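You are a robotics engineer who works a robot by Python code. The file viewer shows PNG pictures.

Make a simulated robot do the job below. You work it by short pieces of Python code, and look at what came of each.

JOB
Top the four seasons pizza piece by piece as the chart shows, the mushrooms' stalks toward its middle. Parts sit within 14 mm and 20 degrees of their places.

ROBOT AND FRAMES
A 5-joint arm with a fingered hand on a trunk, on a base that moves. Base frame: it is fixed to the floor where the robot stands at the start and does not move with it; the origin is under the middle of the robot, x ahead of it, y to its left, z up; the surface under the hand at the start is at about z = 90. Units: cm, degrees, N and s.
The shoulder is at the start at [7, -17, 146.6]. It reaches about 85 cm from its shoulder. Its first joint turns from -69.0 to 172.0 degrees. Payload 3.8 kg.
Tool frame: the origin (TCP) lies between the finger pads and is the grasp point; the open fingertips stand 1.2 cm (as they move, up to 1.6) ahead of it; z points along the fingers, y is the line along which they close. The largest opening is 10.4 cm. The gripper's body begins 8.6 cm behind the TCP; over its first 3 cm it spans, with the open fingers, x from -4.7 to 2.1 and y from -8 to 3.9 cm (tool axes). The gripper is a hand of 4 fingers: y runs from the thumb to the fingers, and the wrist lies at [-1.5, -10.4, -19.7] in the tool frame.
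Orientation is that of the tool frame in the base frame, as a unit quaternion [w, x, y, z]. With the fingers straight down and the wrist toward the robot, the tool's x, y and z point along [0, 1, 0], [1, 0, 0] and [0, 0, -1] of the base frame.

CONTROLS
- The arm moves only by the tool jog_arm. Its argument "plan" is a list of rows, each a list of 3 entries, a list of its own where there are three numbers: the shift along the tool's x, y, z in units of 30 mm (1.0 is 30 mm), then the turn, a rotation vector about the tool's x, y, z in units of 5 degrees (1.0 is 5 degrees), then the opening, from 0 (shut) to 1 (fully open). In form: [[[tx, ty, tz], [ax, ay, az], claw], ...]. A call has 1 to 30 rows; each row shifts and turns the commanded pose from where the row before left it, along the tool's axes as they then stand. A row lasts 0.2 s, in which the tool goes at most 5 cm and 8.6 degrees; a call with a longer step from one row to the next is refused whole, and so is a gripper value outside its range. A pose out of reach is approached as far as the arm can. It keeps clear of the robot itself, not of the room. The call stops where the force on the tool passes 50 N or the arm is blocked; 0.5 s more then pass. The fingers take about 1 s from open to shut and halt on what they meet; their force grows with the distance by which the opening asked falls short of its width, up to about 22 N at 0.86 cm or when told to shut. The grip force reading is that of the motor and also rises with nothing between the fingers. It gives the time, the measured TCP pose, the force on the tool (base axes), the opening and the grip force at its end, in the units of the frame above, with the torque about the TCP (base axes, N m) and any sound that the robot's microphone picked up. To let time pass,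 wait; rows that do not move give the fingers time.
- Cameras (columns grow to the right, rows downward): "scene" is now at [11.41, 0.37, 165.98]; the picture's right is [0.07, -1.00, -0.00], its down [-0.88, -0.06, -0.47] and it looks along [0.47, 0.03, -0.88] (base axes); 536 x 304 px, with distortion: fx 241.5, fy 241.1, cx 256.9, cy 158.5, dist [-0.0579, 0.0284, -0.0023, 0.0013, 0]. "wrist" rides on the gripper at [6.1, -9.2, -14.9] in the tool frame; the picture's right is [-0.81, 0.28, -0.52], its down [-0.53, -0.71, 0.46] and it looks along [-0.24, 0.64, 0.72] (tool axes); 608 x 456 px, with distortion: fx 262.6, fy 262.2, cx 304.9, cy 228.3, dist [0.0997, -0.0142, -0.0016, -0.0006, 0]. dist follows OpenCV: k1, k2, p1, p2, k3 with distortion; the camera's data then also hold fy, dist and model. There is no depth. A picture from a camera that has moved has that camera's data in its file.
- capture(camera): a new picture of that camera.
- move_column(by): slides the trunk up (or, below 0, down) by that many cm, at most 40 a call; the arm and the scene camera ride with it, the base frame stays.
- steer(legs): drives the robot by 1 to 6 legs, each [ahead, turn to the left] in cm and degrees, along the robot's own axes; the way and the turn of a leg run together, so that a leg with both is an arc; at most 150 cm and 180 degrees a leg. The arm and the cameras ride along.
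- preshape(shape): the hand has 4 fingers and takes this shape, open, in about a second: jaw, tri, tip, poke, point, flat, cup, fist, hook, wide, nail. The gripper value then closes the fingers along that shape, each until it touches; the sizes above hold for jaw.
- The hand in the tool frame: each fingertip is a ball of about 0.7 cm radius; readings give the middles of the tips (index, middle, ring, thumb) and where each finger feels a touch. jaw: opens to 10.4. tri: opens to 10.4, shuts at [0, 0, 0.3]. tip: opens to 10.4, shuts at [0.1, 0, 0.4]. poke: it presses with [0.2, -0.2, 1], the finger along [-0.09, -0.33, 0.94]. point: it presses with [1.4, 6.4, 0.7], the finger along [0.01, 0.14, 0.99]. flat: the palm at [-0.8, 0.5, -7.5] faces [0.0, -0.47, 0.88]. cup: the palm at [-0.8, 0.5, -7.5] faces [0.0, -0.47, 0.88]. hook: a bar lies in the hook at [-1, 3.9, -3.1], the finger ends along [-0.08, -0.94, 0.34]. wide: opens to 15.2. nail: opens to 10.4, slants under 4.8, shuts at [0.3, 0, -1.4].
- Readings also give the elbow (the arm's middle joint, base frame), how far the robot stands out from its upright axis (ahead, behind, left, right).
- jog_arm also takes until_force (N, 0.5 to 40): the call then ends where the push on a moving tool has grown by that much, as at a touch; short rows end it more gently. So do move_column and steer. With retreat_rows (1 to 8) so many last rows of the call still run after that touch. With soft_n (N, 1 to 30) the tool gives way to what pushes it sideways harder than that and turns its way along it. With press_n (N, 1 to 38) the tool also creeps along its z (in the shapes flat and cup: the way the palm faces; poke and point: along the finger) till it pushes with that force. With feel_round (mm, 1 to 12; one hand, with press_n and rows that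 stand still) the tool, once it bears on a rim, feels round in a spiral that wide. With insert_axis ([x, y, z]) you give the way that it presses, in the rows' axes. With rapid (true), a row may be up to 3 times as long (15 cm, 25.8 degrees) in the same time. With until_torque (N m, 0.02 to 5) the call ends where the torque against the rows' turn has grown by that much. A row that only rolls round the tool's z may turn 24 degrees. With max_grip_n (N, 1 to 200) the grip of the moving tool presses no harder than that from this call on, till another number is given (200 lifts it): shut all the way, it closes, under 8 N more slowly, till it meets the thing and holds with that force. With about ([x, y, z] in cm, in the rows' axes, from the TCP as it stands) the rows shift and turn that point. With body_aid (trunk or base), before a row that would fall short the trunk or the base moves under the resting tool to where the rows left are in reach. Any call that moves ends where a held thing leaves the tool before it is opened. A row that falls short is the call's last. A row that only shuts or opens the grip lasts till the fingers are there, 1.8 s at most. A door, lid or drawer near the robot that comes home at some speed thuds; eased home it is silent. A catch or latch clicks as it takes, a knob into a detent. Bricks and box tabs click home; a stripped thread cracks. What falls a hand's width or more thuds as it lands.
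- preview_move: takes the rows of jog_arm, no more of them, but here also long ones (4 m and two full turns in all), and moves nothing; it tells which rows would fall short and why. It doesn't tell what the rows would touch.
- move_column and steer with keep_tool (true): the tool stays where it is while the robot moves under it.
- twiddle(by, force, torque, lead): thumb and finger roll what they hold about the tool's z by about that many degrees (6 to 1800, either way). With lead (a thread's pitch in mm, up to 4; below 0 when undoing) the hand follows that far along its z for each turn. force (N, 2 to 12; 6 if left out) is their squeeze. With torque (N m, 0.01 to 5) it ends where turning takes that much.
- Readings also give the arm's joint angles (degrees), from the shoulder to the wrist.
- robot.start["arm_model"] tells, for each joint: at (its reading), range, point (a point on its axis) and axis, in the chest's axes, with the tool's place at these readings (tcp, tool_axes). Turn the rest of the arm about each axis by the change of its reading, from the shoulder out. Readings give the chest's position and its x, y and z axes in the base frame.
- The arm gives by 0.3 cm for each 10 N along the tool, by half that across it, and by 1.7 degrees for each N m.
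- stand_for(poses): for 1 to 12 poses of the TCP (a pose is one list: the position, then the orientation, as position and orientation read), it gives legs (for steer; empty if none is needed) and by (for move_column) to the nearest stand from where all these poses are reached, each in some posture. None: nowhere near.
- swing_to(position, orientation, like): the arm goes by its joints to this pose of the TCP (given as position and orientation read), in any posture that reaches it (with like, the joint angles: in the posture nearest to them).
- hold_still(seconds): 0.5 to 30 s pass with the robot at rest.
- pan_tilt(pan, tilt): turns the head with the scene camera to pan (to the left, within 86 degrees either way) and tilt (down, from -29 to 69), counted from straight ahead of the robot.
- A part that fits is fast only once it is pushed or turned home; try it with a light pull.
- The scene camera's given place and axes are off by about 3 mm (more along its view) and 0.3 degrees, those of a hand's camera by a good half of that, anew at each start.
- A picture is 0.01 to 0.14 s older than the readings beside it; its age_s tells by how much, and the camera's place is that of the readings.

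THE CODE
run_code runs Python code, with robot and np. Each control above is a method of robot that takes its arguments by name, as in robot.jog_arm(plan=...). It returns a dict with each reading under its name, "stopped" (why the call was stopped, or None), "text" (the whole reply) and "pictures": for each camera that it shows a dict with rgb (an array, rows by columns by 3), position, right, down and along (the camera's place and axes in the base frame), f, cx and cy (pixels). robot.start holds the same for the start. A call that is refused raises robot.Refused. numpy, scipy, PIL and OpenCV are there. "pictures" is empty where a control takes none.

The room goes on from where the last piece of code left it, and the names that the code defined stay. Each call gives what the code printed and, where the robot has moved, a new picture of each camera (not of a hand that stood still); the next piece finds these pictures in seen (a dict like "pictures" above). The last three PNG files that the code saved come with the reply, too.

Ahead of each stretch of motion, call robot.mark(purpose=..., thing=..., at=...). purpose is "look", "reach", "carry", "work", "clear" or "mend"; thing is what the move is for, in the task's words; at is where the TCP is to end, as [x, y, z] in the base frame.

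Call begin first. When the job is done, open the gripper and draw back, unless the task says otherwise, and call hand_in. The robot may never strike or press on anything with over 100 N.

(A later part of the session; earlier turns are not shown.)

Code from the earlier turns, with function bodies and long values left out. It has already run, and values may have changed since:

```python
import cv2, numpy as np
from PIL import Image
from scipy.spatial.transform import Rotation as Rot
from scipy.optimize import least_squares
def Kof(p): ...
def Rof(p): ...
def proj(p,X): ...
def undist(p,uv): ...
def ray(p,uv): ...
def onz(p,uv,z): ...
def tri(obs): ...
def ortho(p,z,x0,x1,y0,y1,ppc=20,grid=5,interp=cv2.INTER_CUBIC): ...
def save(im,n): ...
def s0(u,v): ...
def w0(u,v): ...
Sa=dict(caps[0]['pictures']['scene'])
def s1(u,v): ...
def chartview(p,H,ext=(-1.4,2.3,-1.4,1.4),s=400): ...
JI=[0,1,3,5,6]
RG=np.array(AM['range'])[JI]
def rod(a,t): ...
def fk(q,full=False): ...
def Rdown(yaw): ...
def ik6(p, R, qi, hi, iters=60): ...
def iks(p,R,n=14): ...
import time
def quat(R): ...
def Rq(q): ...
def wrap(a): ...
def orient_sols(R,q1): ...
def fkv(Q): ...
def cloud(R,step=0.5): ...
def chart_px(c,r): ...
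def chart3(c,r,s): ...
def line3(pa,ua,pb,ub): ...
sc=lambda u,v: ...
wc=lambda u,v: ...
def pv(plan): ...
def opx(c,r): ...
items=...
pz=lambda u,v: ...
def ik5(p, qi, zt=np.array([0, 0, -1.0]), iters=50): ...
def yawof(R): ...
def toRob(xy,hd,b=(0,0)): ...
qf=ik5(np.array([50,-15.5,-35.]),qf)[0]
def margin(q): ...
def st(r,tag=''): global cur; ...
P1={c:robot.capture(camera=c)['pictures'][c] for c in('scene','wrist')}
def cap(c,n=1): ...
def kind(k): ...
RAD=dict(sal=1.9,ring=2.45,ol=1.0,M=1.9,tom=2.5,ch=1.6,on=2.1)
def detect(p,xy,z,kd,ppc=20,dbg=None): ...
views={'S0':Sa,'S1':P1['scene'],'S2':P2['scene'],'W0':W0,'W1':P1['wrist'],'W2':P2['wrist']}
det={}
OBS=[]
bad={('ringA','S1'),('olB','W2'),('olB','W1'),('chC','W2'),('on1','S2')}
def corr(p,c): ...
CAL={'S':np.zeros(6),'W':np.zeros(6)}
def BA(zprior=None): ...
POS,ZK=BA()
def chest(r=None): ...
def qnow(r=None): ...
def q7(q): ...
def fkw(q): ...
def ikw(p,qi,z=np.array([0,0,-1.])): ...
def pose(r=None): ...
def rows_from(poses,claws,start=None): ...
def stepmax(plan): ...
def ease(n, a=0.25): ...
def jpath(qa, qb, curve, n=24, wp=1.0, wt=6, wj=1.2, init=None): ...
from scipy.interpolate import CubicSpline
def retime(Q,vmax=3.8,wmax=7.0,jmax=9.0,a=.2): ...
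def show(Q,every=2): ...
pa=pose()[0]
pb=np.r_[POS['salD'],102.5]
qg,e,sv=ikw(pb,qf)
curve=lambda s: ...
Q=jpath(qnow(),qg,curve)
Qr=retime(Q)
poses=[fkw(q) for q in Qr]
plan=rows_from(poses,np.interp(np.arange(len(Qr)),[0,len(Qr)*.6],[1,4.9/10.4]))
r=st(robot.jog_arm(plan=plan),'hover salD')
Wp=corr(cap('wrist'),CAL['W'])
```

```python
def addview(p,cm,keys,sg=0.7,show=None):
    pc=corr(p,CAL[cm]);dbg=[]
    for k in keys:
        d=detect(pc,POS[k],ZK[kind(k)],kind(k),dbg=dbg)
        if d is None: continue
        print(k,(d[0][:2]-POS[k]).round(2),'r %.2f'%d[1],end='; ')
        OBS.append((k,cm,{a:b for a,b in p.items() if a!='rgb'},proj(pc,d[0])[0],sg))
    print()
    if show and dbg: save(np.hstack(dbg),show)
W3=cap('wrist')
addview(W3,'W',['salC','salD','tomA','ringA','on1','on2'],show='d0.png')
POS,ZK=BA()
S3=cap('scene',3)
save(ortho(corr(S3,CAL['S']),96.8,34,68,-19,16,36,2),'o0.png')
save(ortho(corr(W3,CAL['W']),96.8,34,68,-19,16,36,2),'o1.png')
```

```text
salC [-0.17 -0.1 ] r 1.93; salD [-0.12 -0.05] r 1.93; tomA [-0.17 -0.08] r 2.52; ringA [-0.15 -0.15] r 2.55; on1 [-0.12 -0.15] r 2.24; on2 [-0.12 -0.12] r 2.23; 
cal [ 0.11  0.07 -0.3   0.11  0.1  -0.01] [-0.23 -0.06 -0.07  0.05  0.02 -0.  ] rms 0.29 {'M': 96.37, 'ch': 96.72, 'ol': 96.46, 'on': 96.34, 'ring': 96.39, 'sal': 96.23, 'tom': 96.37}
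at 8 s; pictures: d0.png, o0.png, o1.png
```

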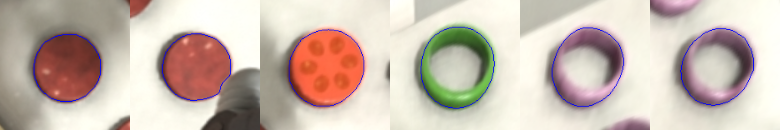

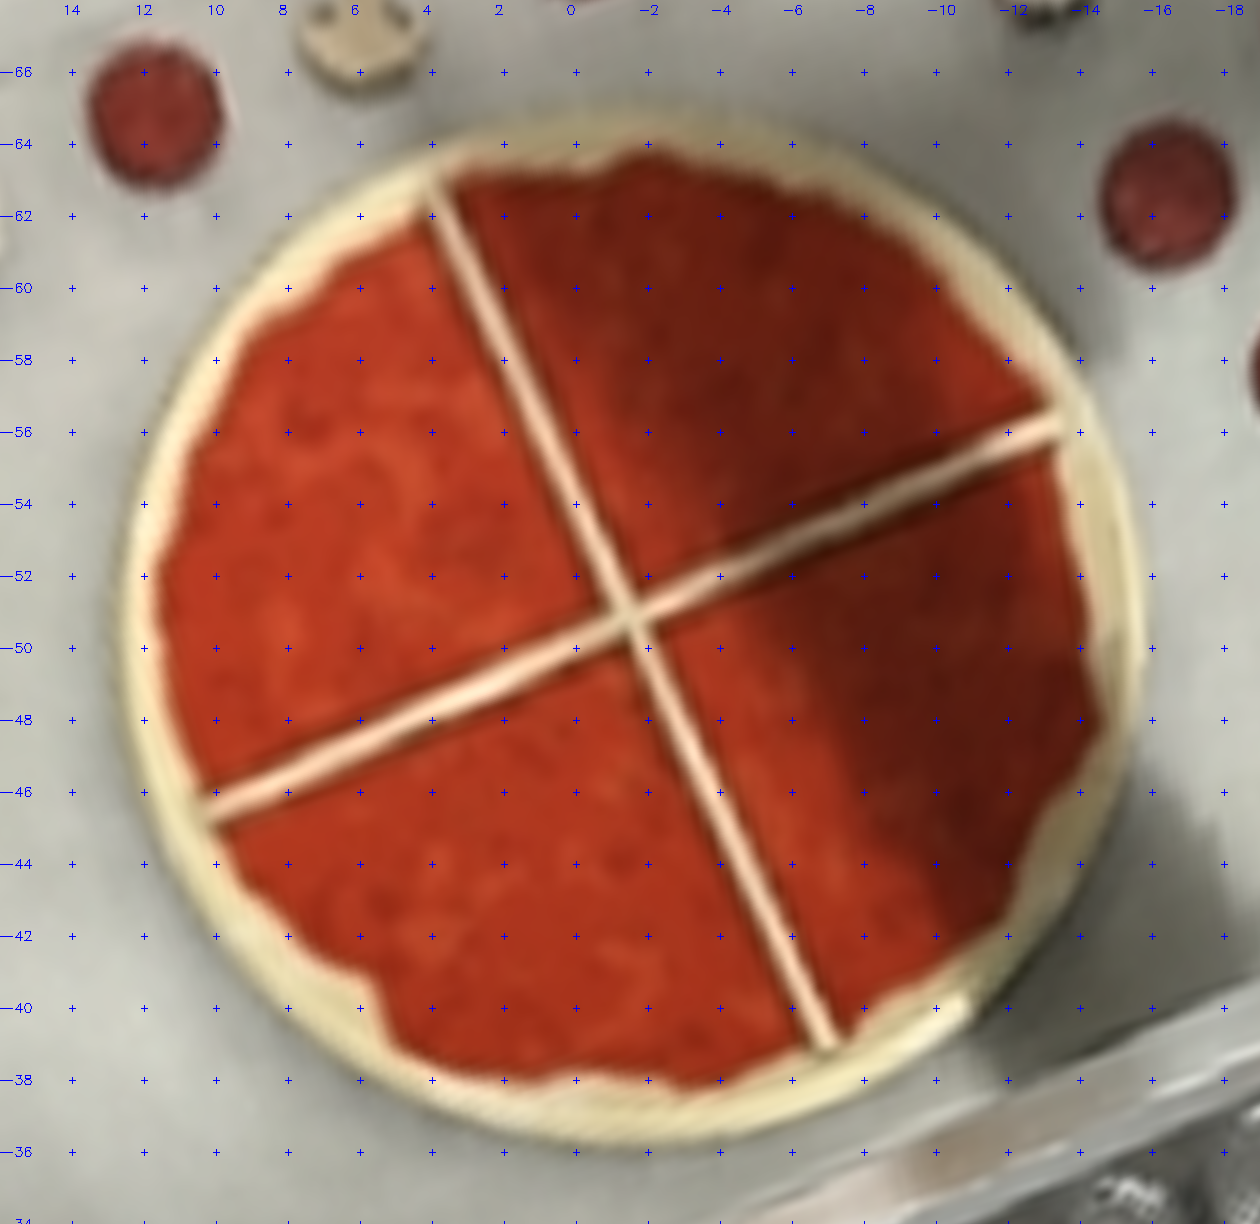

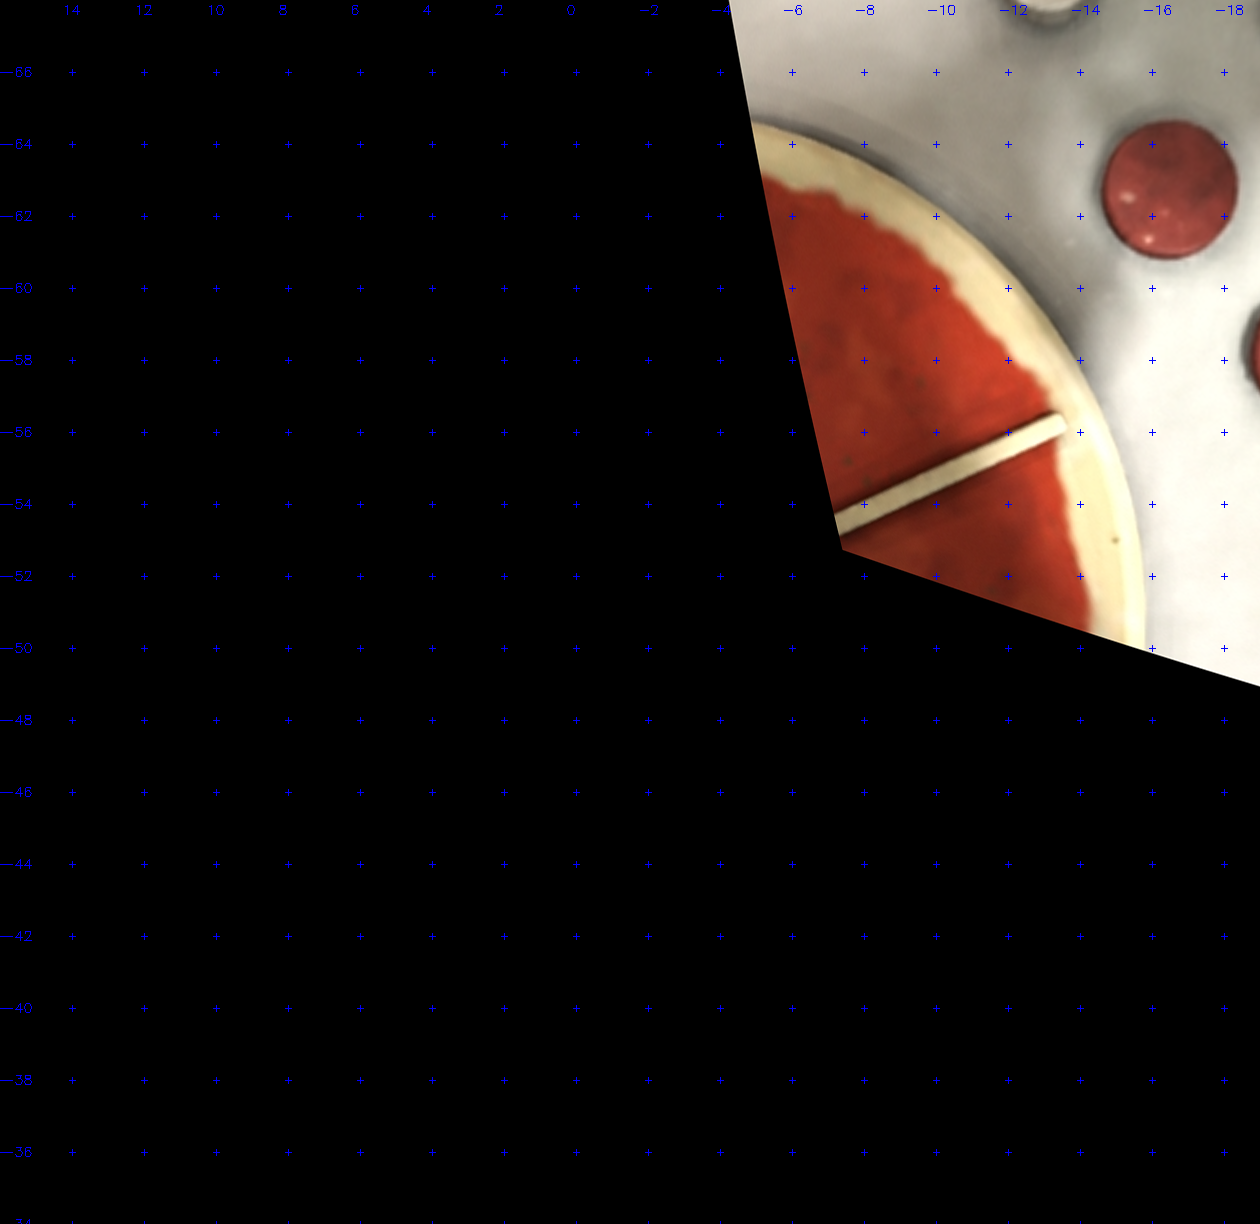

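```python
PC=np.array([50.92,-1.47]); th=np.radians(24.5); nv=np.array([np.cos(th),np.sin(th),0]);uv_=np.array([np.sin(th),-np.cos(th),0])
tg={'sal':[(2.8,2.8),(2.8,9.65),(7.1,7.1),(9.65,2.8)],'ring':[(-3.35,3.35),(-3.75,8.85),(-8.85,3.75)],'tom':[(3.35,-3.35),(8.85,-3.75),(3.75,-8.85)],'M':[(-2.8,-2.8),(-9.65,-2.8),(-7.1,-7.1),(-2.8,-9.65)]}
def down_poses(P,qi=None):
    q=qnow() if qi is None else qi; out=[];Q=[]
    for p in P:
        q,e,sv=ikw(p,q); assert e<0.05,('no ik',p,e,q)
        out.append((np.array(p,float),Rdown(yawof(fkw(q)[1]))));Q.append(q)
    return out,np.array(Q)
def tcp_for(xy,z,off=(0.12,0.0),qi=None):
    # TCP such that the tool point off lies over xy
    q,e,sv=ikw(np.r_[xy,z],qnow() if qi is None else qi); R=Rdown(yawof(fkw(q)[1]))
    return np.r_[xy,z]-R@np.r_[off,0]
pa=pose()[0]; pb=tcp_for(POS['salD'],96.5)
s=ease(5,.4); P=[np.r_[pa[:2]+(pb-pa)[:2]*min(1,x*1.6),pa[2]+(pb[2]-pa[2])*x] for x in s]
ps,Q=down_poses(P); plan=rows_from(ps,[4.8/10.4]*len(ps))
r=st(robot.jog_arm(plan=plan),'down');print(pb,r['fingertips'])
r=st(robot.jog_arm(plan=[[[0,0,0],[0,0,0],4.8/10.4]]*6,press_n=3),'press');print(r['text'])
```

```text
down | t 9.1 stop: None p [58.09, -21.22, 96.45] yaw -26.4 tilt 0.3 F [0.3, 0.7, -0.3] w 4.83 g 0.0 h 138.91
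[ 58.22 -21.04  96.5 ] [[0.12, 3.2, -1.23], [-0.87, -0.43, -4.64], [-2.52, -0.68, -5.55], [0.13, -3.26, -1.38]]
press | t 10.6 stop: None p [58.0, -21.23, 95.65] yaw -26.4 tilt 0.2 F [0.6, -0.1, 0.1] w 4.83 g 0.0 h 138.91
t: 10.6
position: [58.0, -21.23, 95.65]
orientation: [0.0, 0.85, 0.527, 0.002]
contact_force: [0.6, -0.1, 0.1]
mean force: [-0.13, -0.34, 0.09]
moment: [0.0, 0.0, 0.01]
grip_width: 4.83
grasp_force: 0.0
shape: nail
fingertips: [[0.12, 3.2, -1.23], [-0.87, -0.43, -4.64], [-2.52, -0.68, -5.55], [0.13, -3.26, -1.38]]
joint angles: [7.5, 25.1, 0.0, 102.5, 0.0, -82.3, 44.6]
elbow: [21.9, -26.79, 108.76]
joints allow a turn about the tool's z of: [0.0, 0.0]
trunk travel left (down, up): [-84.4, 9.6]
robot x, y, heading: [-0.52, 0.05, 15.4]
stands out: [56.3, 27.2, 30.9, 41.4]
chest position: [-0.06, -0.11, 138.91]
chest axes: [[0.9645, 0.2639, 0.0], [-0.2639, 0.9645, 0.0002], [0.0001, -0.0002, 1.0]]
head pan, tilt: [3.8, 62.1]
at 11 s; pictures: scene, wrist
```

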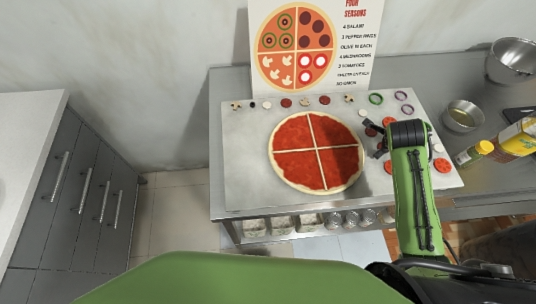

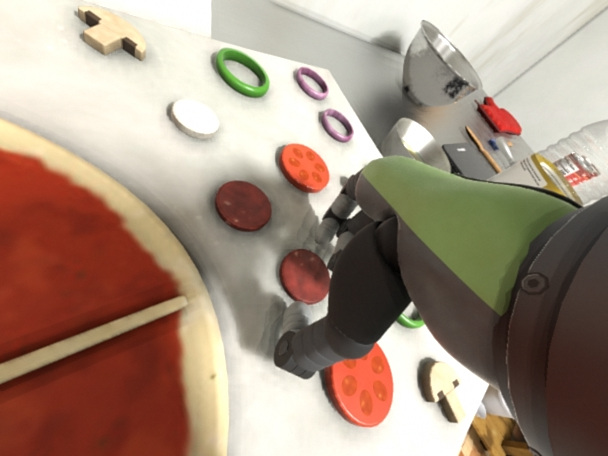

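```python
p,R=pose(); d=R.T@np.r_[pb[:2]-p[:2],0]/3
c=4.8/10.4
r=st(robot.jog_arm(plan=[[[float(d[0]),float(d[1]),0],[0,0,0],c]]+[[[0,0,0],[0,0,0],c]]*4,press_n=3),'press');print(r['text'])
Wp=cap('wrist');Image.fromarray(Wp['rgb']).crop((220,190,400,370)).resize((900,900),Image.BICUBIC).save('w0.png')
```

```text
press | t 11.7 stop: None p [58.41, -21.15, 95.33] yaw -26.2 tilt 0.3 F [-0.1, -0.6, 0.6] w 4.83 g 0.0 h 138.91
t: 11.7
position: [58.41, -21.15, 95.33]
orientation: [-0.002, 0.849, 0.528, 0.001]
contact_force: [-0.1, -0.6, 0.6]
mean force: [0.55, 0.24, -0.1]
moment: [-0.01, 0.0, -0.03]
grip_width: 4.83
grasp_force: 0.0
shape: nail
fingertips: [[0.12, 3.2, -1.23], [-0.87, -0.43, -4.64], [-2.52, -0.68, -5.55], [0.13, -3.26, -1.38]]
joint angles: [7.8, 24.9, 0.0, 101.5, 0.0, -81.6, 44.4]
elbow: [21.97, -26.53, 108.71]
out of reach, approached as far as the arm can: row 4 (row 4: the arm can't take that pose from this posture; short by 0.0 cm and 0.0 degrees)
joints allow a turn about the tool's z of: [0.0, 0.0]
trunk travel left (down, up): [-84.4, 9.6]
robot x, y, heading: [-0.52, 0.05, 15.4]
stands out: [56.5, 27.2, 30.9, 41.5]
chest position: [-0.07, -0.11, 138.91]
chest axes: [[0.9645, 0.2639, 0.0], [-0.2639, 0.9645, 0.0002], [0.0001, -0.0002, 1.0]]
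head pan, tilt: [3.8, 62.1]
at 12 s; pictures: scene, wrist, w0.png
```

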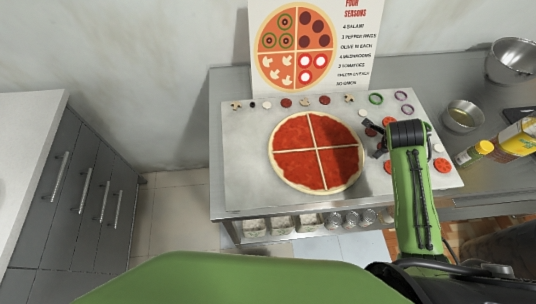

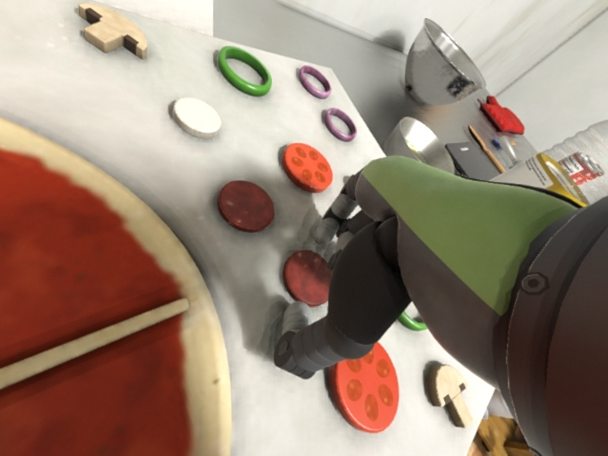

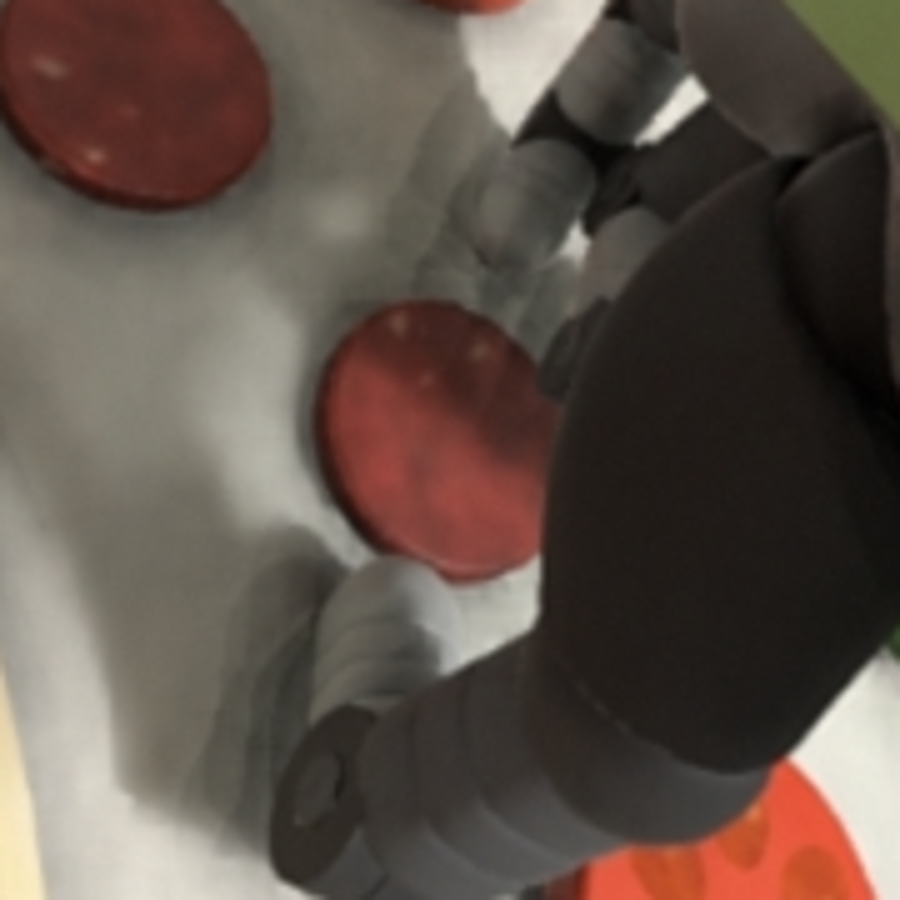

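```python
def cmd_pose():
    # commanded pose, from previews of the fingertips (long rows amplify the orientation)
    p,R=pose(); tips=np.array(cur['fingertips']); A=[];B_=[]
    for t in ([0,0,0],[0,0,-33],[33,0,0],[0,-33,0],[0.37,0.21,-0.13]):
        o=robot.preview_move(plan=[[t,[0,0,0],0.5]])['fingertips at the last pose, as now bent (base frame)']
        A+=list(tips+3*np.array(t));B_+=o
    A=np.array(A);B_=np.array(B_);ma,mb=A.mean(0),B_.mean(0)
    Rc=Rot.align_vectors(B_-mb,A-ma)[0].as_matrix(); pc=mb-Rc@ma
    return pc,Rc,np.abs(A@Rc.T+pc-B_).max()
t=time.time();pc,Rc,e=cmd_pose();p,R=pose()
print(pc,p,e,np.degrees(Rot.from_matrix(Rc@R.T).as_rotvec()),time.time()-t)
print(fkw(qnow())[0],np.degrees(Rot.from_matrix(fkw(qnow())[1]@R.T).as_rotvec()))
```

```text
[ 58.37 -21.01  95.34] [ 58.41 -21.15  95.33] 0.09628943450759664 [-0.41 -0.04 -0.08] 2.4906065464019775
[ 58.33 -21.23  95.41] [ 0.02 -0.14 -0.  ]
at 12 s; pictures: scene, wrist
```

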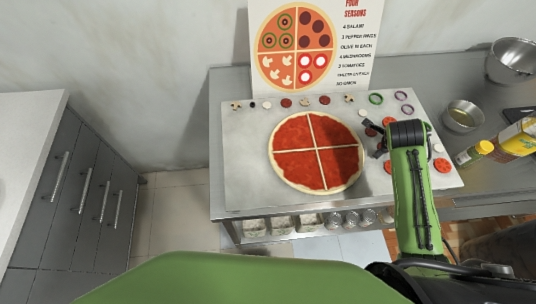

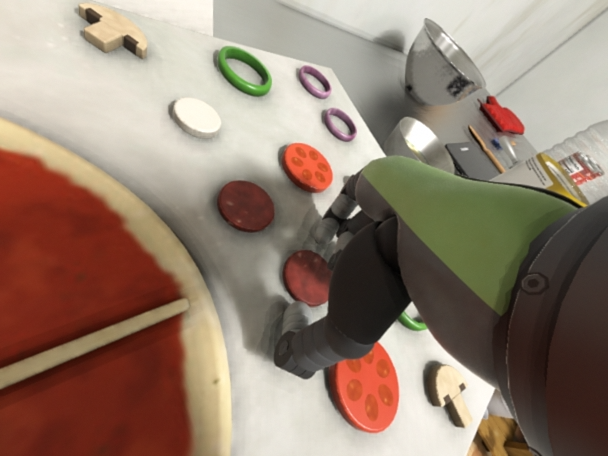

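```python
def cmd_pose():
    tips=np.array(cur['fingertips']); A=[];B_=[]
    for t in ([0,0,0],[0,0,-33],[33,0,0]):
        o=robot.preview_move(plan=[[t,[0,0,0],0.5]])['fingertips at the last pose, as now bent (base frame)']
        A+=list(tips+3*np.array(t));B_+=o
    A=np.array(A);B_=np.array(B_);ma,mb=A.mean(0),B_.mean(0)
    Rc=Rot.align_vectors(B_-mb,A-ma)[0].as_matrix(); return mb-Rc@ma,Rc
pc,Rc=cmd_pose()
P=[tcp_for(POS['salD'],z) for z in pc[2]-0.12*np.arange(1,9)]
ps,Q=down_poses(P); plan=rows_from(ps,[4.8/10.4]*len(ps),(pc,Rc))
r=st(robot.jog_arm(plan=plan,until_force=2.5),'touch');print(r['text']);print(cmd_pose()[0])
```

```text
touch | t 13.1 stop: stopped in row 5: the force on the tool changed by as much as was asked; the commanded pose now lies on the row's line, as far along as the tool got p [58.28, -20.97, 95.03] yaw -25.1 tilt 0.1 F [0.3, -0.1, 0.6] w 4.8 g 0.1 h 138.91
t: 13.1
position: [58.28, -20.97, 95.03]
orientation: [0.0, 0.844, 0.537, 0.001]
contact_force: [0.3, -0.1, 0.6]
moment: [0.01, -0.02, -0.04]
grip_width: 4.8
grasp_force: 0.1
shape: nail
fingertips: [[0.12, 3.17, -1.43], [-0.87, -0.43, -4.64], [-2.52, -0.68, -5.55], [0.01, -3.21, -1.37]]
touch: [-, -, -, [-0.24, -2.67, -0.56]]
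joint angles: [7.3, 24.6, 0.0, 101.5, 0.0, -80.6, 43.5]
elbow: [21.44, -26.3, 108.98]
joints allow a turn about the tool's z of: [0.0, 0.0]
trunk travel left (down, up): [-84.2, 9.8]
robot x, y, heading: [-0.52, 0.05, 15.4]
stands out: [56.5, 27.2, 30.9, 41.2]
chest position: [-0.08, -0.09, 138.91]
chest axes: [[0.9645, 0.264, 0.0], [-0.264, 0.9645, 0.0001], [0.0, -0.0001, 1.0]]
head pan, tilt: [3.8, 62.1]
stopped in row 5: the force on the tool changed by as much as was asked; the commanded pose now lies on the row's line, as far along as the tool got
[ 58.2  -21.04  95.1 ]
at 13 s; pictures: scene, wrist
```

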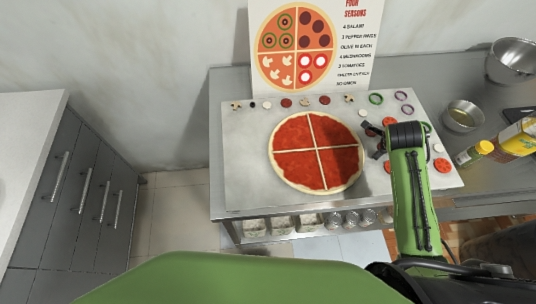

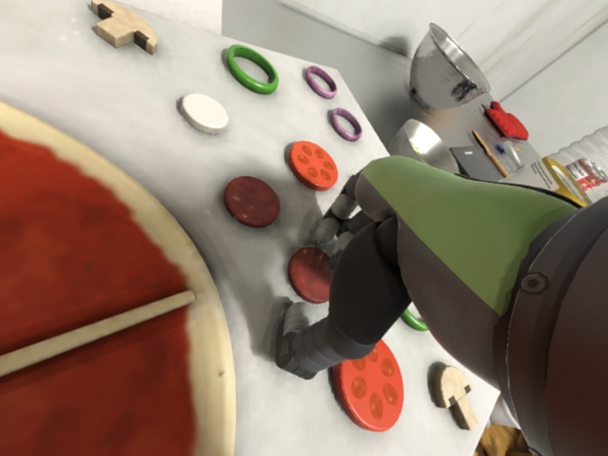

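```python
r=st(robot.jog_arm(plan=[[[0,0,0],[0,0,0],0]],press_n=3,max_grip_n=5),'shut');print(r['text'])
Wp=cap('wrist');Image.fromarray(Wp['rgb']).crop((220,190,400,370)).resize((720,720),Image.BICUBIC).save('w0.png')
```

```text
shut | t 15.0 stop: None p [58.13, -21.03, 94.99] yaw -25.1 tilt 0.3 F [-0.6, -0.2, 2.2] w 3.31 g 5.4 h 138.84
t: 15.0
position: [58.13, -21.03, 94.99]
orientation: [0.0, 0.844, 0.537, 0.003]
contact_force: [-0.6, -0.2, 2.2]
moment: [0.0, -0.01, 0.0]
grip_width: 3.31
grasp_force: 5.4
shape: nail
fingertips: [[0.12, 2.27, -1.37], [-0.97, -0.36, -5.7], [-2.49, -0.6, -6.3], [0.26, -2.6, -1.45]]
touch: [[-0.03, 1.94, -0.9], -, -, [-0.16, -2.0, -0.87]]
joint angles: [7.0, 24.7, 0.0, 101.5, 0.0, -80.3, 43.6]
elbow: [21.44, -26.5, 108.84]
joints allow a turn about the tool's z of: [0.0, 0.0]
trunk travel left (down, up): [-84.2, 9.8]
robot x, y, heading: [-0.52, 0.05, 15.4]
stands out: [56.1, 27.2, 30.9, 41.3]
chest position: [-0.09, -0.01, 138.84]
chest axes: [[0.9645, 0.2639, 0.0003], [-0.2639, 0.9645, 0.0], [-0.0003, -0.0001, 1.0]]
head pan, tilt: [3.8, 62.1]
at 15 s; pictures: scene, wrist, w0.png
```

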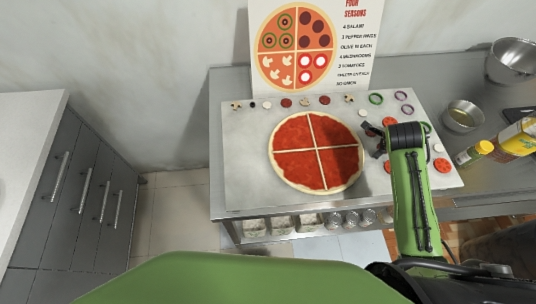

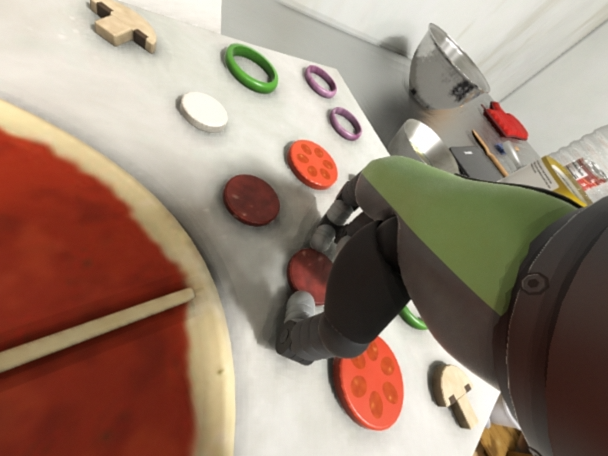

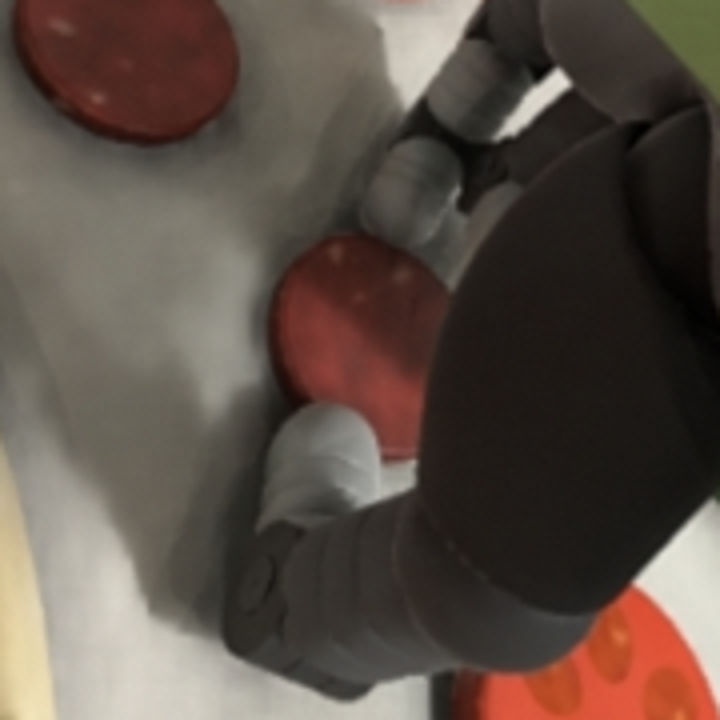

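```python
def arc(pa,pb,H=4.0,v0=0.7,v1=0.5,vmax=3.6,k=0.42,qi=None,wmax=7.0):
    pa=np.array(pa,float);pb=np.array(pb,float);t=np.linspace(0,1,61)
    u=t**3*(10-15*t+6*t*t); top=max(pa[2],pb[2]); 
    P=pa+(pb-pa)*u[:,None]; P[:,2]=pa[2]+(pb[2]-pa[2])*t+H*(1-np.abs(2*t-1)**2.4)
    return follow(P,v0,v1,vmax,k,qi,wmax)
def follow(P,v0=0.7,v1=0.5,vmax=3.6,k=0.42,qi=None,wmax=7.0):
    ps,Q=down_poses(P,qi); yw=np.unwrap(np.radians([yawof(R) for p,R in ps]))*180/np.pi
    ds=np.linalg.norm(np.diff(P,axis=0),axis=1);S=np.r_[0,np.cumsum(ds)];Sm=(S[1:]+S[:-1])/2
    v=np.minimum(vmax,np.minimum(np.sqrt(v0**2*.6+k*Sm*1.6),np.sqrt(v1**2*.5+k*(S[-1]-Sm)*1.6)))
    dt=np.maximum.reduce([ds/v,np.abs(np.diff(yw))/wmax,np.abs(np.diff(Q,axis=0)).max(1)/10]);T=np.r_[0,np.cumsum(dt)]
    n=max(1,int(np.ceil(T[-1])));tt=np.arange(1,n+1)*T[-1]/n
    Pn=np.stack([np.interp(tt,T,P[:,i]) for i in range(3)],1)
    return down_poses(Pn,qi)
def go(ps,claws,tag,start=None,check=True,**kw):
    start=start or cmd_pose()
    claws=np.broadcast_to(claws,(len(ps),))
    plan=rows_from(ps,claws,start); a,b=stepmax(plan); assert a<5 and b<8.6 and len(plan)<=30,(a,b,len(plan))
    if check:
        t=robot.preview_move(plan=plan)['text']; assert t.startswith('every row'),t
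    r=st(robot.jog_arm(plan=plan,**kw),tag+' (%d rows)'%len(plan))
    for l in r['text'].split('\n'):
        if l.startswith(('out of','sound','touch','heard')) or 'sound' in l: print('   ',l)
    return r
def mark(purpose,thing,at): robot.mark(purpose=purpose,thing=thing,at=[round(float(x),1) for x in at])
ZB=95.03
T=pz(*tg['sal'][3]); pb=tcp_for(T,ZB+2.0,(0.05,0))
mark('carry','salami',[pb[0],pb[1],ZB+0.9])
s0_=cmd_pose(); ps,Q=arc(s0_[0],pb,H=3.2)
print(np.array([p for p,R in ps]))
r=go(ps,0,'carry salD',s0_);print(r['fingertips'])
Wp=cap('wrist');Image.fromarray(Wp['rgb']).crop((200,170,400,370)).resize((720,720),Image.BICUBIC).save('w0.png')
```

```text
[[ 58.22 -20.98  95.46]
 [ 58.21 -20.87  96.41]
 [ 58.18 -20.29  97.51]
 [ 58.09 -18.98  98.34]
 [ 57.98 -17.2   98.83]
 [ 57.85 -15.09  99.11]
 [ 57.72 -13.12  99.26]
 [ 57.62 -11.45  99.24]
 [ 57.53 -10.1   98.97]
 [ 57.48  -9.3   98.28]
 [ 57.47  -9.15  97.52]
 [ 57.47  -9.14  97.03]]
carry salD (12 rows) | t 17.8 stop: None p [57.41, -9.32, 96.98] yaw -1.6 tilt 0.3 F [0.4, -0.4, 1.3] w 3.22 g 5.0 h 139.01
    touch: [[-0.08, 1.87, -0.85], -, -, [-0.08, -2.0, -0.77]]
[[0.24, 2.3, -1.38], [-0.85, -0.2, -5.68], [-2.5, -0.56, -6.4], [0.28, -2.5, -1.51]]
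at 18 s; pictures: scene, wrist, w0.png
```

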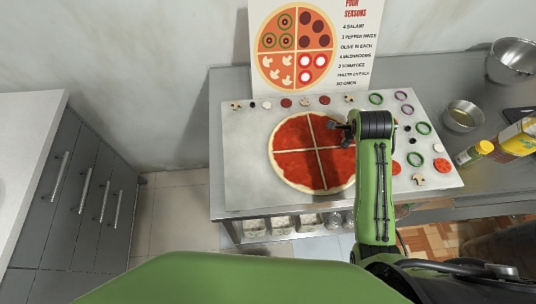

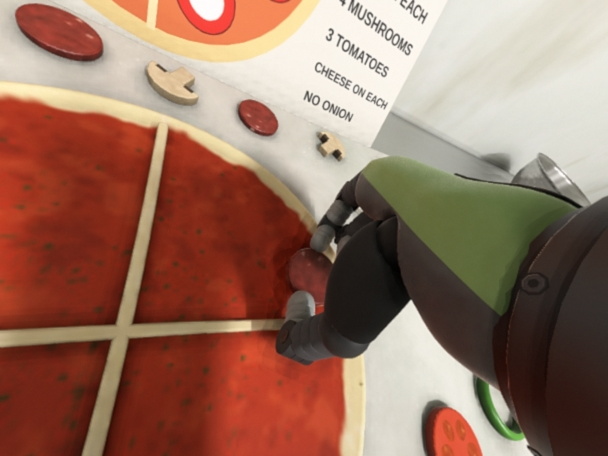

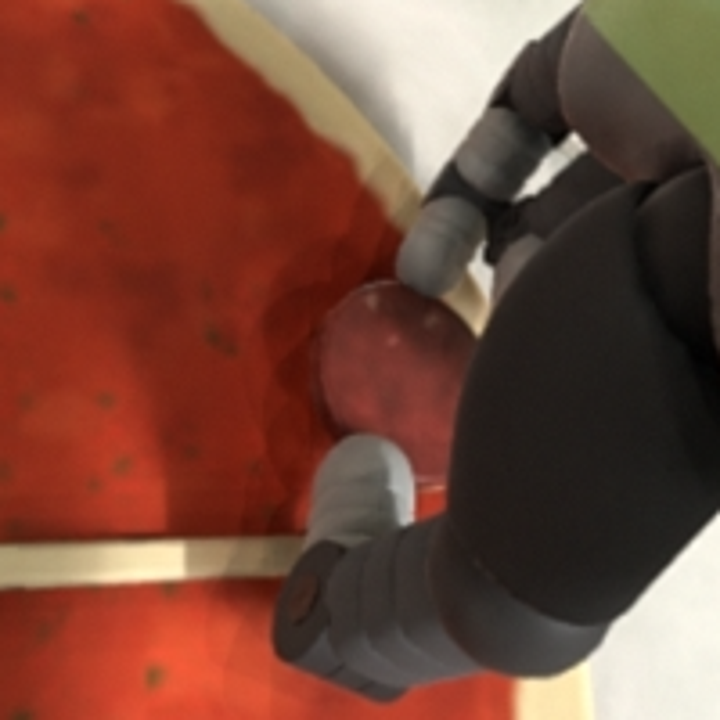

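```python
W4=Wp; Wc=corr(W4,CAL['W'])
print('cross',tri([(Wc,(122.5,331.5)),(corr(S3,CAL['S']),proj(corr(S3,CAL['S']),np.r_[PC,96.8])[0])]),onz(Wc,(122.5,331.5),96.8))
p,R=pose(); print('salami in tool',R.T@(onz(Wc,(200+400/3.6,170+385/3.6),p[2]+1.1)[0]-p))
pc,Rc=cmd_pose()
P=[tcp_for(T,z,(0.05,0)) for z in pc[2]-np.cumsum([.3,.25,.2]+[.13]*9)]
ps,Q=down_poses(P)
r=go(ps,0,'set',(pc,Rc),until_force=2.5);print(r['text'])
```

```text
cross (array([50.73, -1.5 , 97.06]), [np.float64(1.1507687200098207), np.float64(0.16555540667363144)]) [[50.76 -1.52 96.8 ]]
salami in tool [ 0.26 -0.3  -1.1 ]
set (12 rows) | t 19.8 stop: stopped in row 7: the force on the tool changed by as much as was asked; the commanded pose now lies on the row's line, as far along as the tool got p [57.37, -9.16, 96.03] yaw -1.0 tilt 0.3 F [-0.3, 0.4, 0.3] w 3.23 g 5.3 h 139.01
    touch: [[-0.12, 1.92, -0.92], -, -, [-0.06, -2.1, -0.82]]
t: 19.8
position: [57.37, -9.16, 96.03]
orientation: [-0.002, 0.713, 0.701, -0.001]
contact_force: [-0.3, 0.4, 0.3]
moment: [0.05, 0.02, -0.02]
grip_width: 3.23
grasp_force: 5.3
shape: nail
fingertips: [[0.24, 2.3, -1.38], [-0.85, -0.2, -5.68], [-2.5, -0.56, -6.4], [0.28, -2.5, -1.51]]
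touch: [[-0.12, 1.92, -0.92], -, -, [-0.06, -2.1, -0.82]]
joint angles: [9.9, 10.8, 0.0, 105.0, 0.0, -79.6, 18.0]
elbow: [21.12, -18.06, 106.81]
joints allow a turn about the tool's z of: [0.0, 0.0]
trunk travel left (down, up): [-84.2, 9.8]
robot x, y, heading: [-0.52, 0.05, 15.4]
stands out: [59.5, 27.2, 30.9, 30.9]
chest position: [0.05, -0.02, 139.01]
chest axes: [[0.9645, 0.264, 0.0001], [-0.264, 0.9645, 0.0001], [0.0, -0.0001, 1.0]]
head pan, tilt: [3.8, 62.1]
stopped in row 7: the force on the tool changed by as much as was asked; the commanded pose now lies on the row's line, as far along as the tool got
at 20 s; pictures: scene, wrist
```

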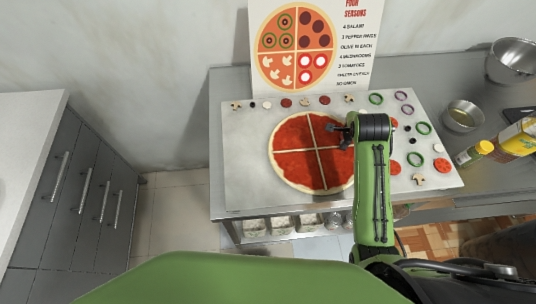

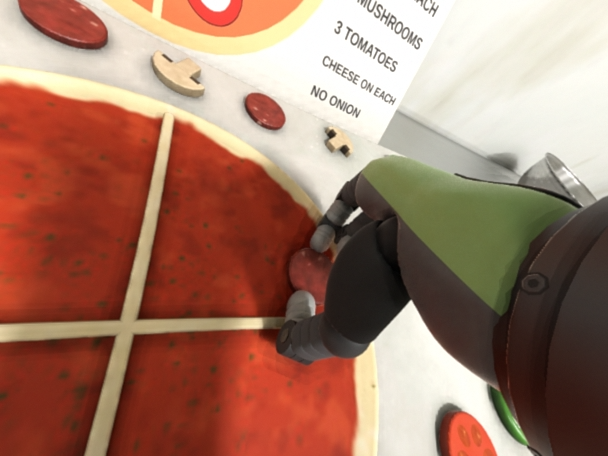

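```python
PC=np.array([50.82,-1.5]); ZP=96.02
def release(w,thing):
    p=pose()[0]; mark('clear',thing,p+[0,0,0.1])
    return st(robot.jog_arm(plan=[[[0,0,0],[0,0,0],w/10.4]]),'release')
def reach(k,thing,w,w0,z=None,H=3.6,off=(0.15,-0.05),xy=None):
    s=cmd_pose(); xy=POS[k] if xy is None else xy
    ps,Q=arc(s[0],np.r_[xy,ZB],H=H); pb=tcp_for(xy,ZB if z is None else z,off,Q[-1])
    mark('reach',thing,pb)
    ps,Q=arc(s[0],pb,H=H,v1=0.35); n=len(ps)
    cl=np.interp(np.arange(n),[1,max(3,n*.45)],[w0/10.4,w/10.4])
    r=go(ps,cl,'reach '+k,s); print('    aim',pb,'tips',r['fingertips'][0],r['fingertips'][3]); return r
def wshot(n='w0.png'):
    Wp=cap('wrist');Image.fromarray(Wp['rgb']).crop((200,170,400,370)).resize((600,600),Image.BICUBIC).save(n);return Wp
r=release(4.2,'salami');print(r['fingertips'])
r=reach('salC','salami',4.8,4.2)
Wp=wshot()
```

```text
release | t 20.9 stop: None p [57.41, -9.19, 96.02] yaw -1.0 tilt 0.2 F [1.0, 0.2, 0.9] w 4.19 g 0.1 h 139.01
[[0.17, 2.81, -1.28], [-0.85, -0.2, -5.68], [-2.5, -0.56, -6.4], [0.09, -2.92, -1.43]]
reach salC (11 rows) | t 23.5 stop: None p [63.1, -16.71, 95.01] yaw -16.0 tilt 0.2 F [0.1, 0.5, 1.3] w 4.79 g 0.1 h 139.01
    touch: [-, -, -, [-0.23, -2.71, -0.64]]
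    aim [ 63.   -16.79  95.03] tips [0.17, 3.11, -1.38] [0.14, -3.08, -1.46]
at 24 s; pictures: scene, wrist, w0.png
```

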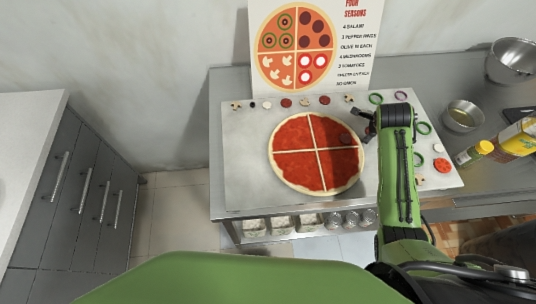

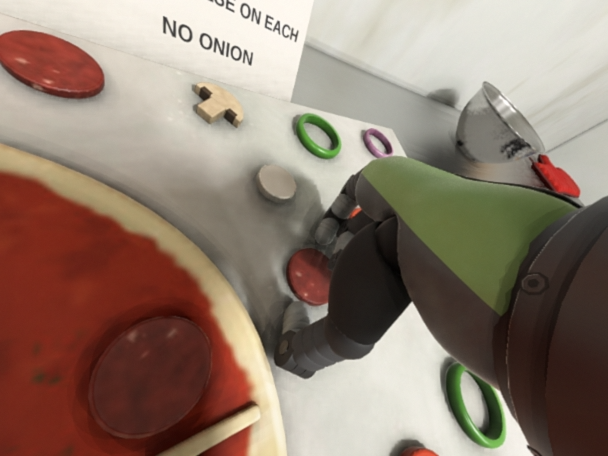

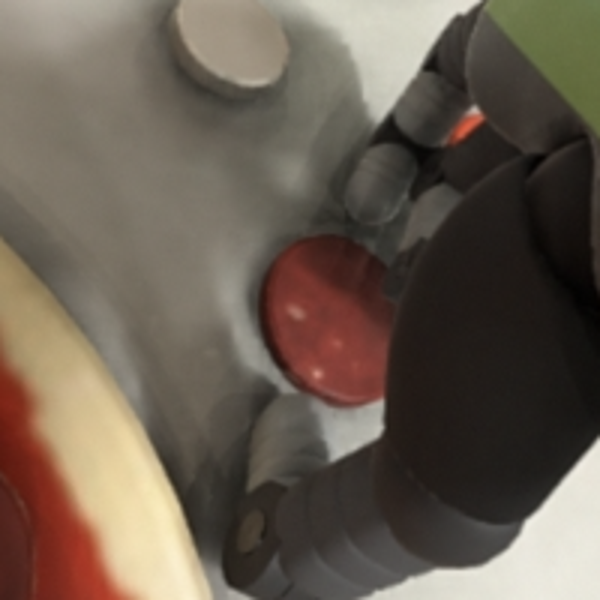

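```python
def pview(p,cm,z=97.1,ppc=32,e=15.5,overlay=True,c=(0,0)):
    pc=corr(p,CAL[cm]); n=int(2*e*ppc); g=(np.arange(n)+.5)/ppc-e
    U,V=np.meshgrid(g+c[0],-g+c[1]); X=PC+U[...,None]*uv_[:2]+V[...,None]*nv[:2]
    uv=proj(pc,np.c_[X.reshape(-1,2),np.full(n*n,z)]).reshape(n,n,2).astype(np.float32)
    im=cv2.remap(p['rgb'],uv[...,0],uv[...,1],cv2.INTER_CUBIC)
    if overlay:
        px=lambda u,v:(int(round((u-c[0]+e)*ppc)),int(round((e-v+c[1])*ppc)))
        cv2.drawMarker(im,px(0,0),(0,0,255),cv2.MARKER_CROSS,20,1)
        for kd,L in tg.items():
            for u,v in L:
                cv2.circle(im,px(u,v),int(RAD[kd]*ppc),(0,255,255),1);cv2.drawMarker(im,px(u,v),(0,255,255),cv2.MARKER_CROSS,8,1)
                if kd=='M': d=-np.array([u,v])/np.hypot(u,v)*1.9; cv2.line(im,px(u,v),px(u+d[0],v+d[1]),(0,255,255),1)
    return im
def touches(r):
    t=r.get('touch'); return t
def grip(n=5):
    r=st(robot.jog_arm(plan=[[[0,0,0],[0,0,0],0]],press_n=3,max_grip_n=n),'shut'); print('    touch',r.get('touch'),'tips',r['fingertips'][0],r['fingertips'][3]); return r
def carry(Txy,thing,z,H=3.2,off=(0.15,-0.1),tag=''):
    s=cmd_pose(); ps,Q=arc(s[0],np.r_[Txy,z],H=H); pb=tcp_for(Txy,z,off,Q[-1]); mark('carry',thing,pb)
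    ps,Q=arc(s[0],pb,H=H,v1=0.3); r=go(ps,0,'carry '+tag,s); print('    aim',pb); return r
save(pview(Wp,'W',97.2,e=8,c=(8,4)),'p0.png')
r=grip()
assert 2.9<r['grip_width']<3.9
r=carry(pz(*tg['sal'][2]),'salami',ZP,tag='salC')
Wp=wshot()
```

```text
shut | t 25.3 stop: None p [63.07, -16.69, 94.96] yaw -16.0 tilt 0.0 F [-0.7, -0.5, 4.0] w 3.34 g 4.8 h 138.93
    touch [[0.02, 1.82, -0.97], None, None, [-0.17, -1.96, -1.03]] tips [0.23, 2.26, -1.36] [0.11, -2.49, -1.5]
carry salC (12 rows) | t 28.0 stop: None p [60.41, -5.14, 96.03] yaw 5.5 tilt 0.0 F [1.0, 0.6, 1.1] w 3.29 g 5.3 h 139.01
    touch: [[0.05, 1.97, -0.98], -, -, [-0.03, -1.87, -1.02]]
    aim [60.34 -5.16 96.02]
at 28 s; pictures: scene, wrist, p0.png, w0.png
```

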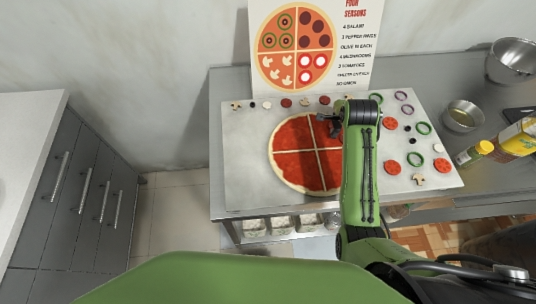

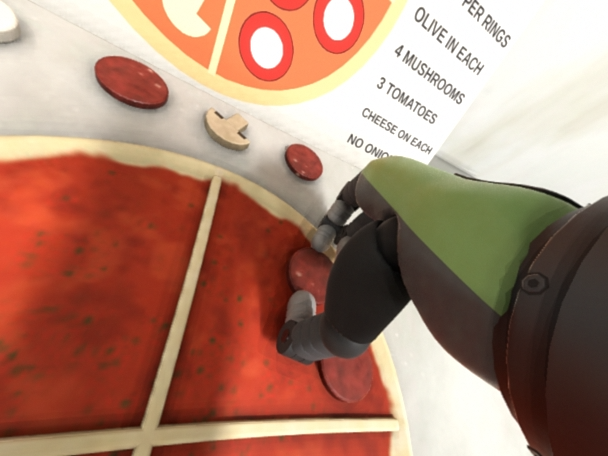

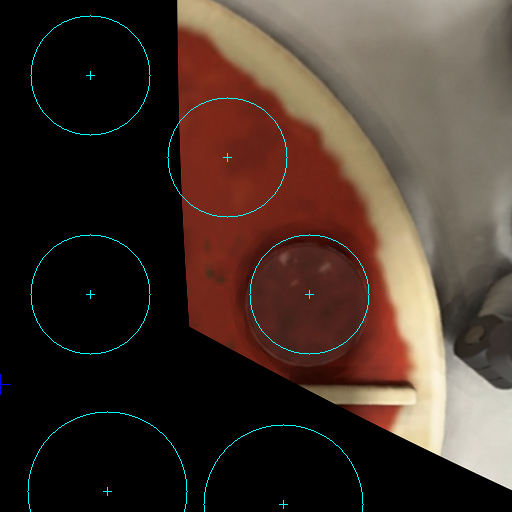

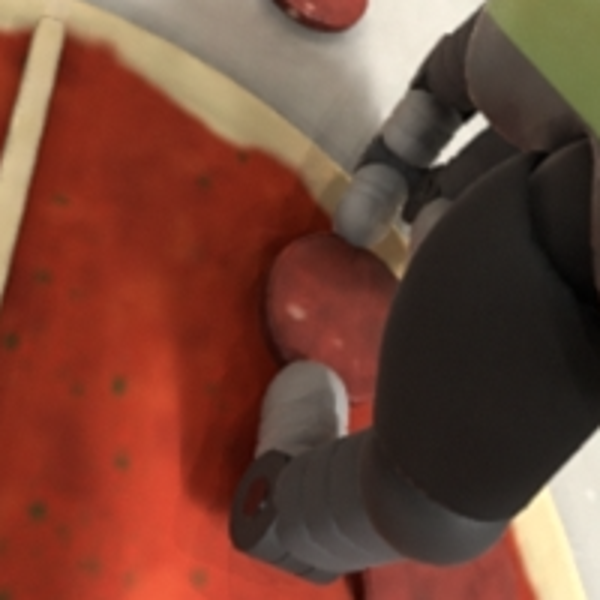

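```python
W5=Wp
addview(W5,'W',['salA','salB'],sg=1.0,show='d0.png')
addview(W4,'W',['salA','salB'],sg=1.0)
POS,ZK=BA()
save(np.hstack([pview(W5,'W',96.9,ppc=24),pview(W4,'W',96.9,ppc=24)]),'p0.png')
r=release(4.2,'salami')
r=reach('salB','salami',4.8,4.2)
Wp=wshot()
```

```text
salA [ 0.06 -0.13] r 2.02; salB [ 0.04 -0.09] r 2.01; 
salB [-0.1  -0.07] r 2.01; 
cal [ 0.13  0.07 -0.25  0.11  0.11  0.  ] [-0.26 -0.06 -0.08  0.04  0.08 -0.02] rms 0.31 {'M': 96.38, 'ch': 96.72, 'ol': 96.45, 'on': 96.33, 'ring': 96.38, 'sal': 96.22, 'tom': 96.36}
release | t 29.2 stop: None p [60.37, -5.13, 96.06] yaw 5.5 tilt 0.1 F [-0.4, -0.3, 0.9] w 4.22 g 0.1 h 139.01
reach salB (12 rows) | t 31.8 stop: None p [70.96, -0.33, 95.02] yaw 10.1 tilt 0.1 F [0.0, 0.7, 0.2] w 4.75 g 0.0 h 139.01
    touch: [-, -, -, [-0.22, -2.58, -0.59]]
    aim [70.88 -0.36 95.03] tips [0.18, 3.11, -1.38] [0.14, -3.13, -1.42]
at 32 s; pictures: scene, wrist, d0.png, p0.png, w0.png
```

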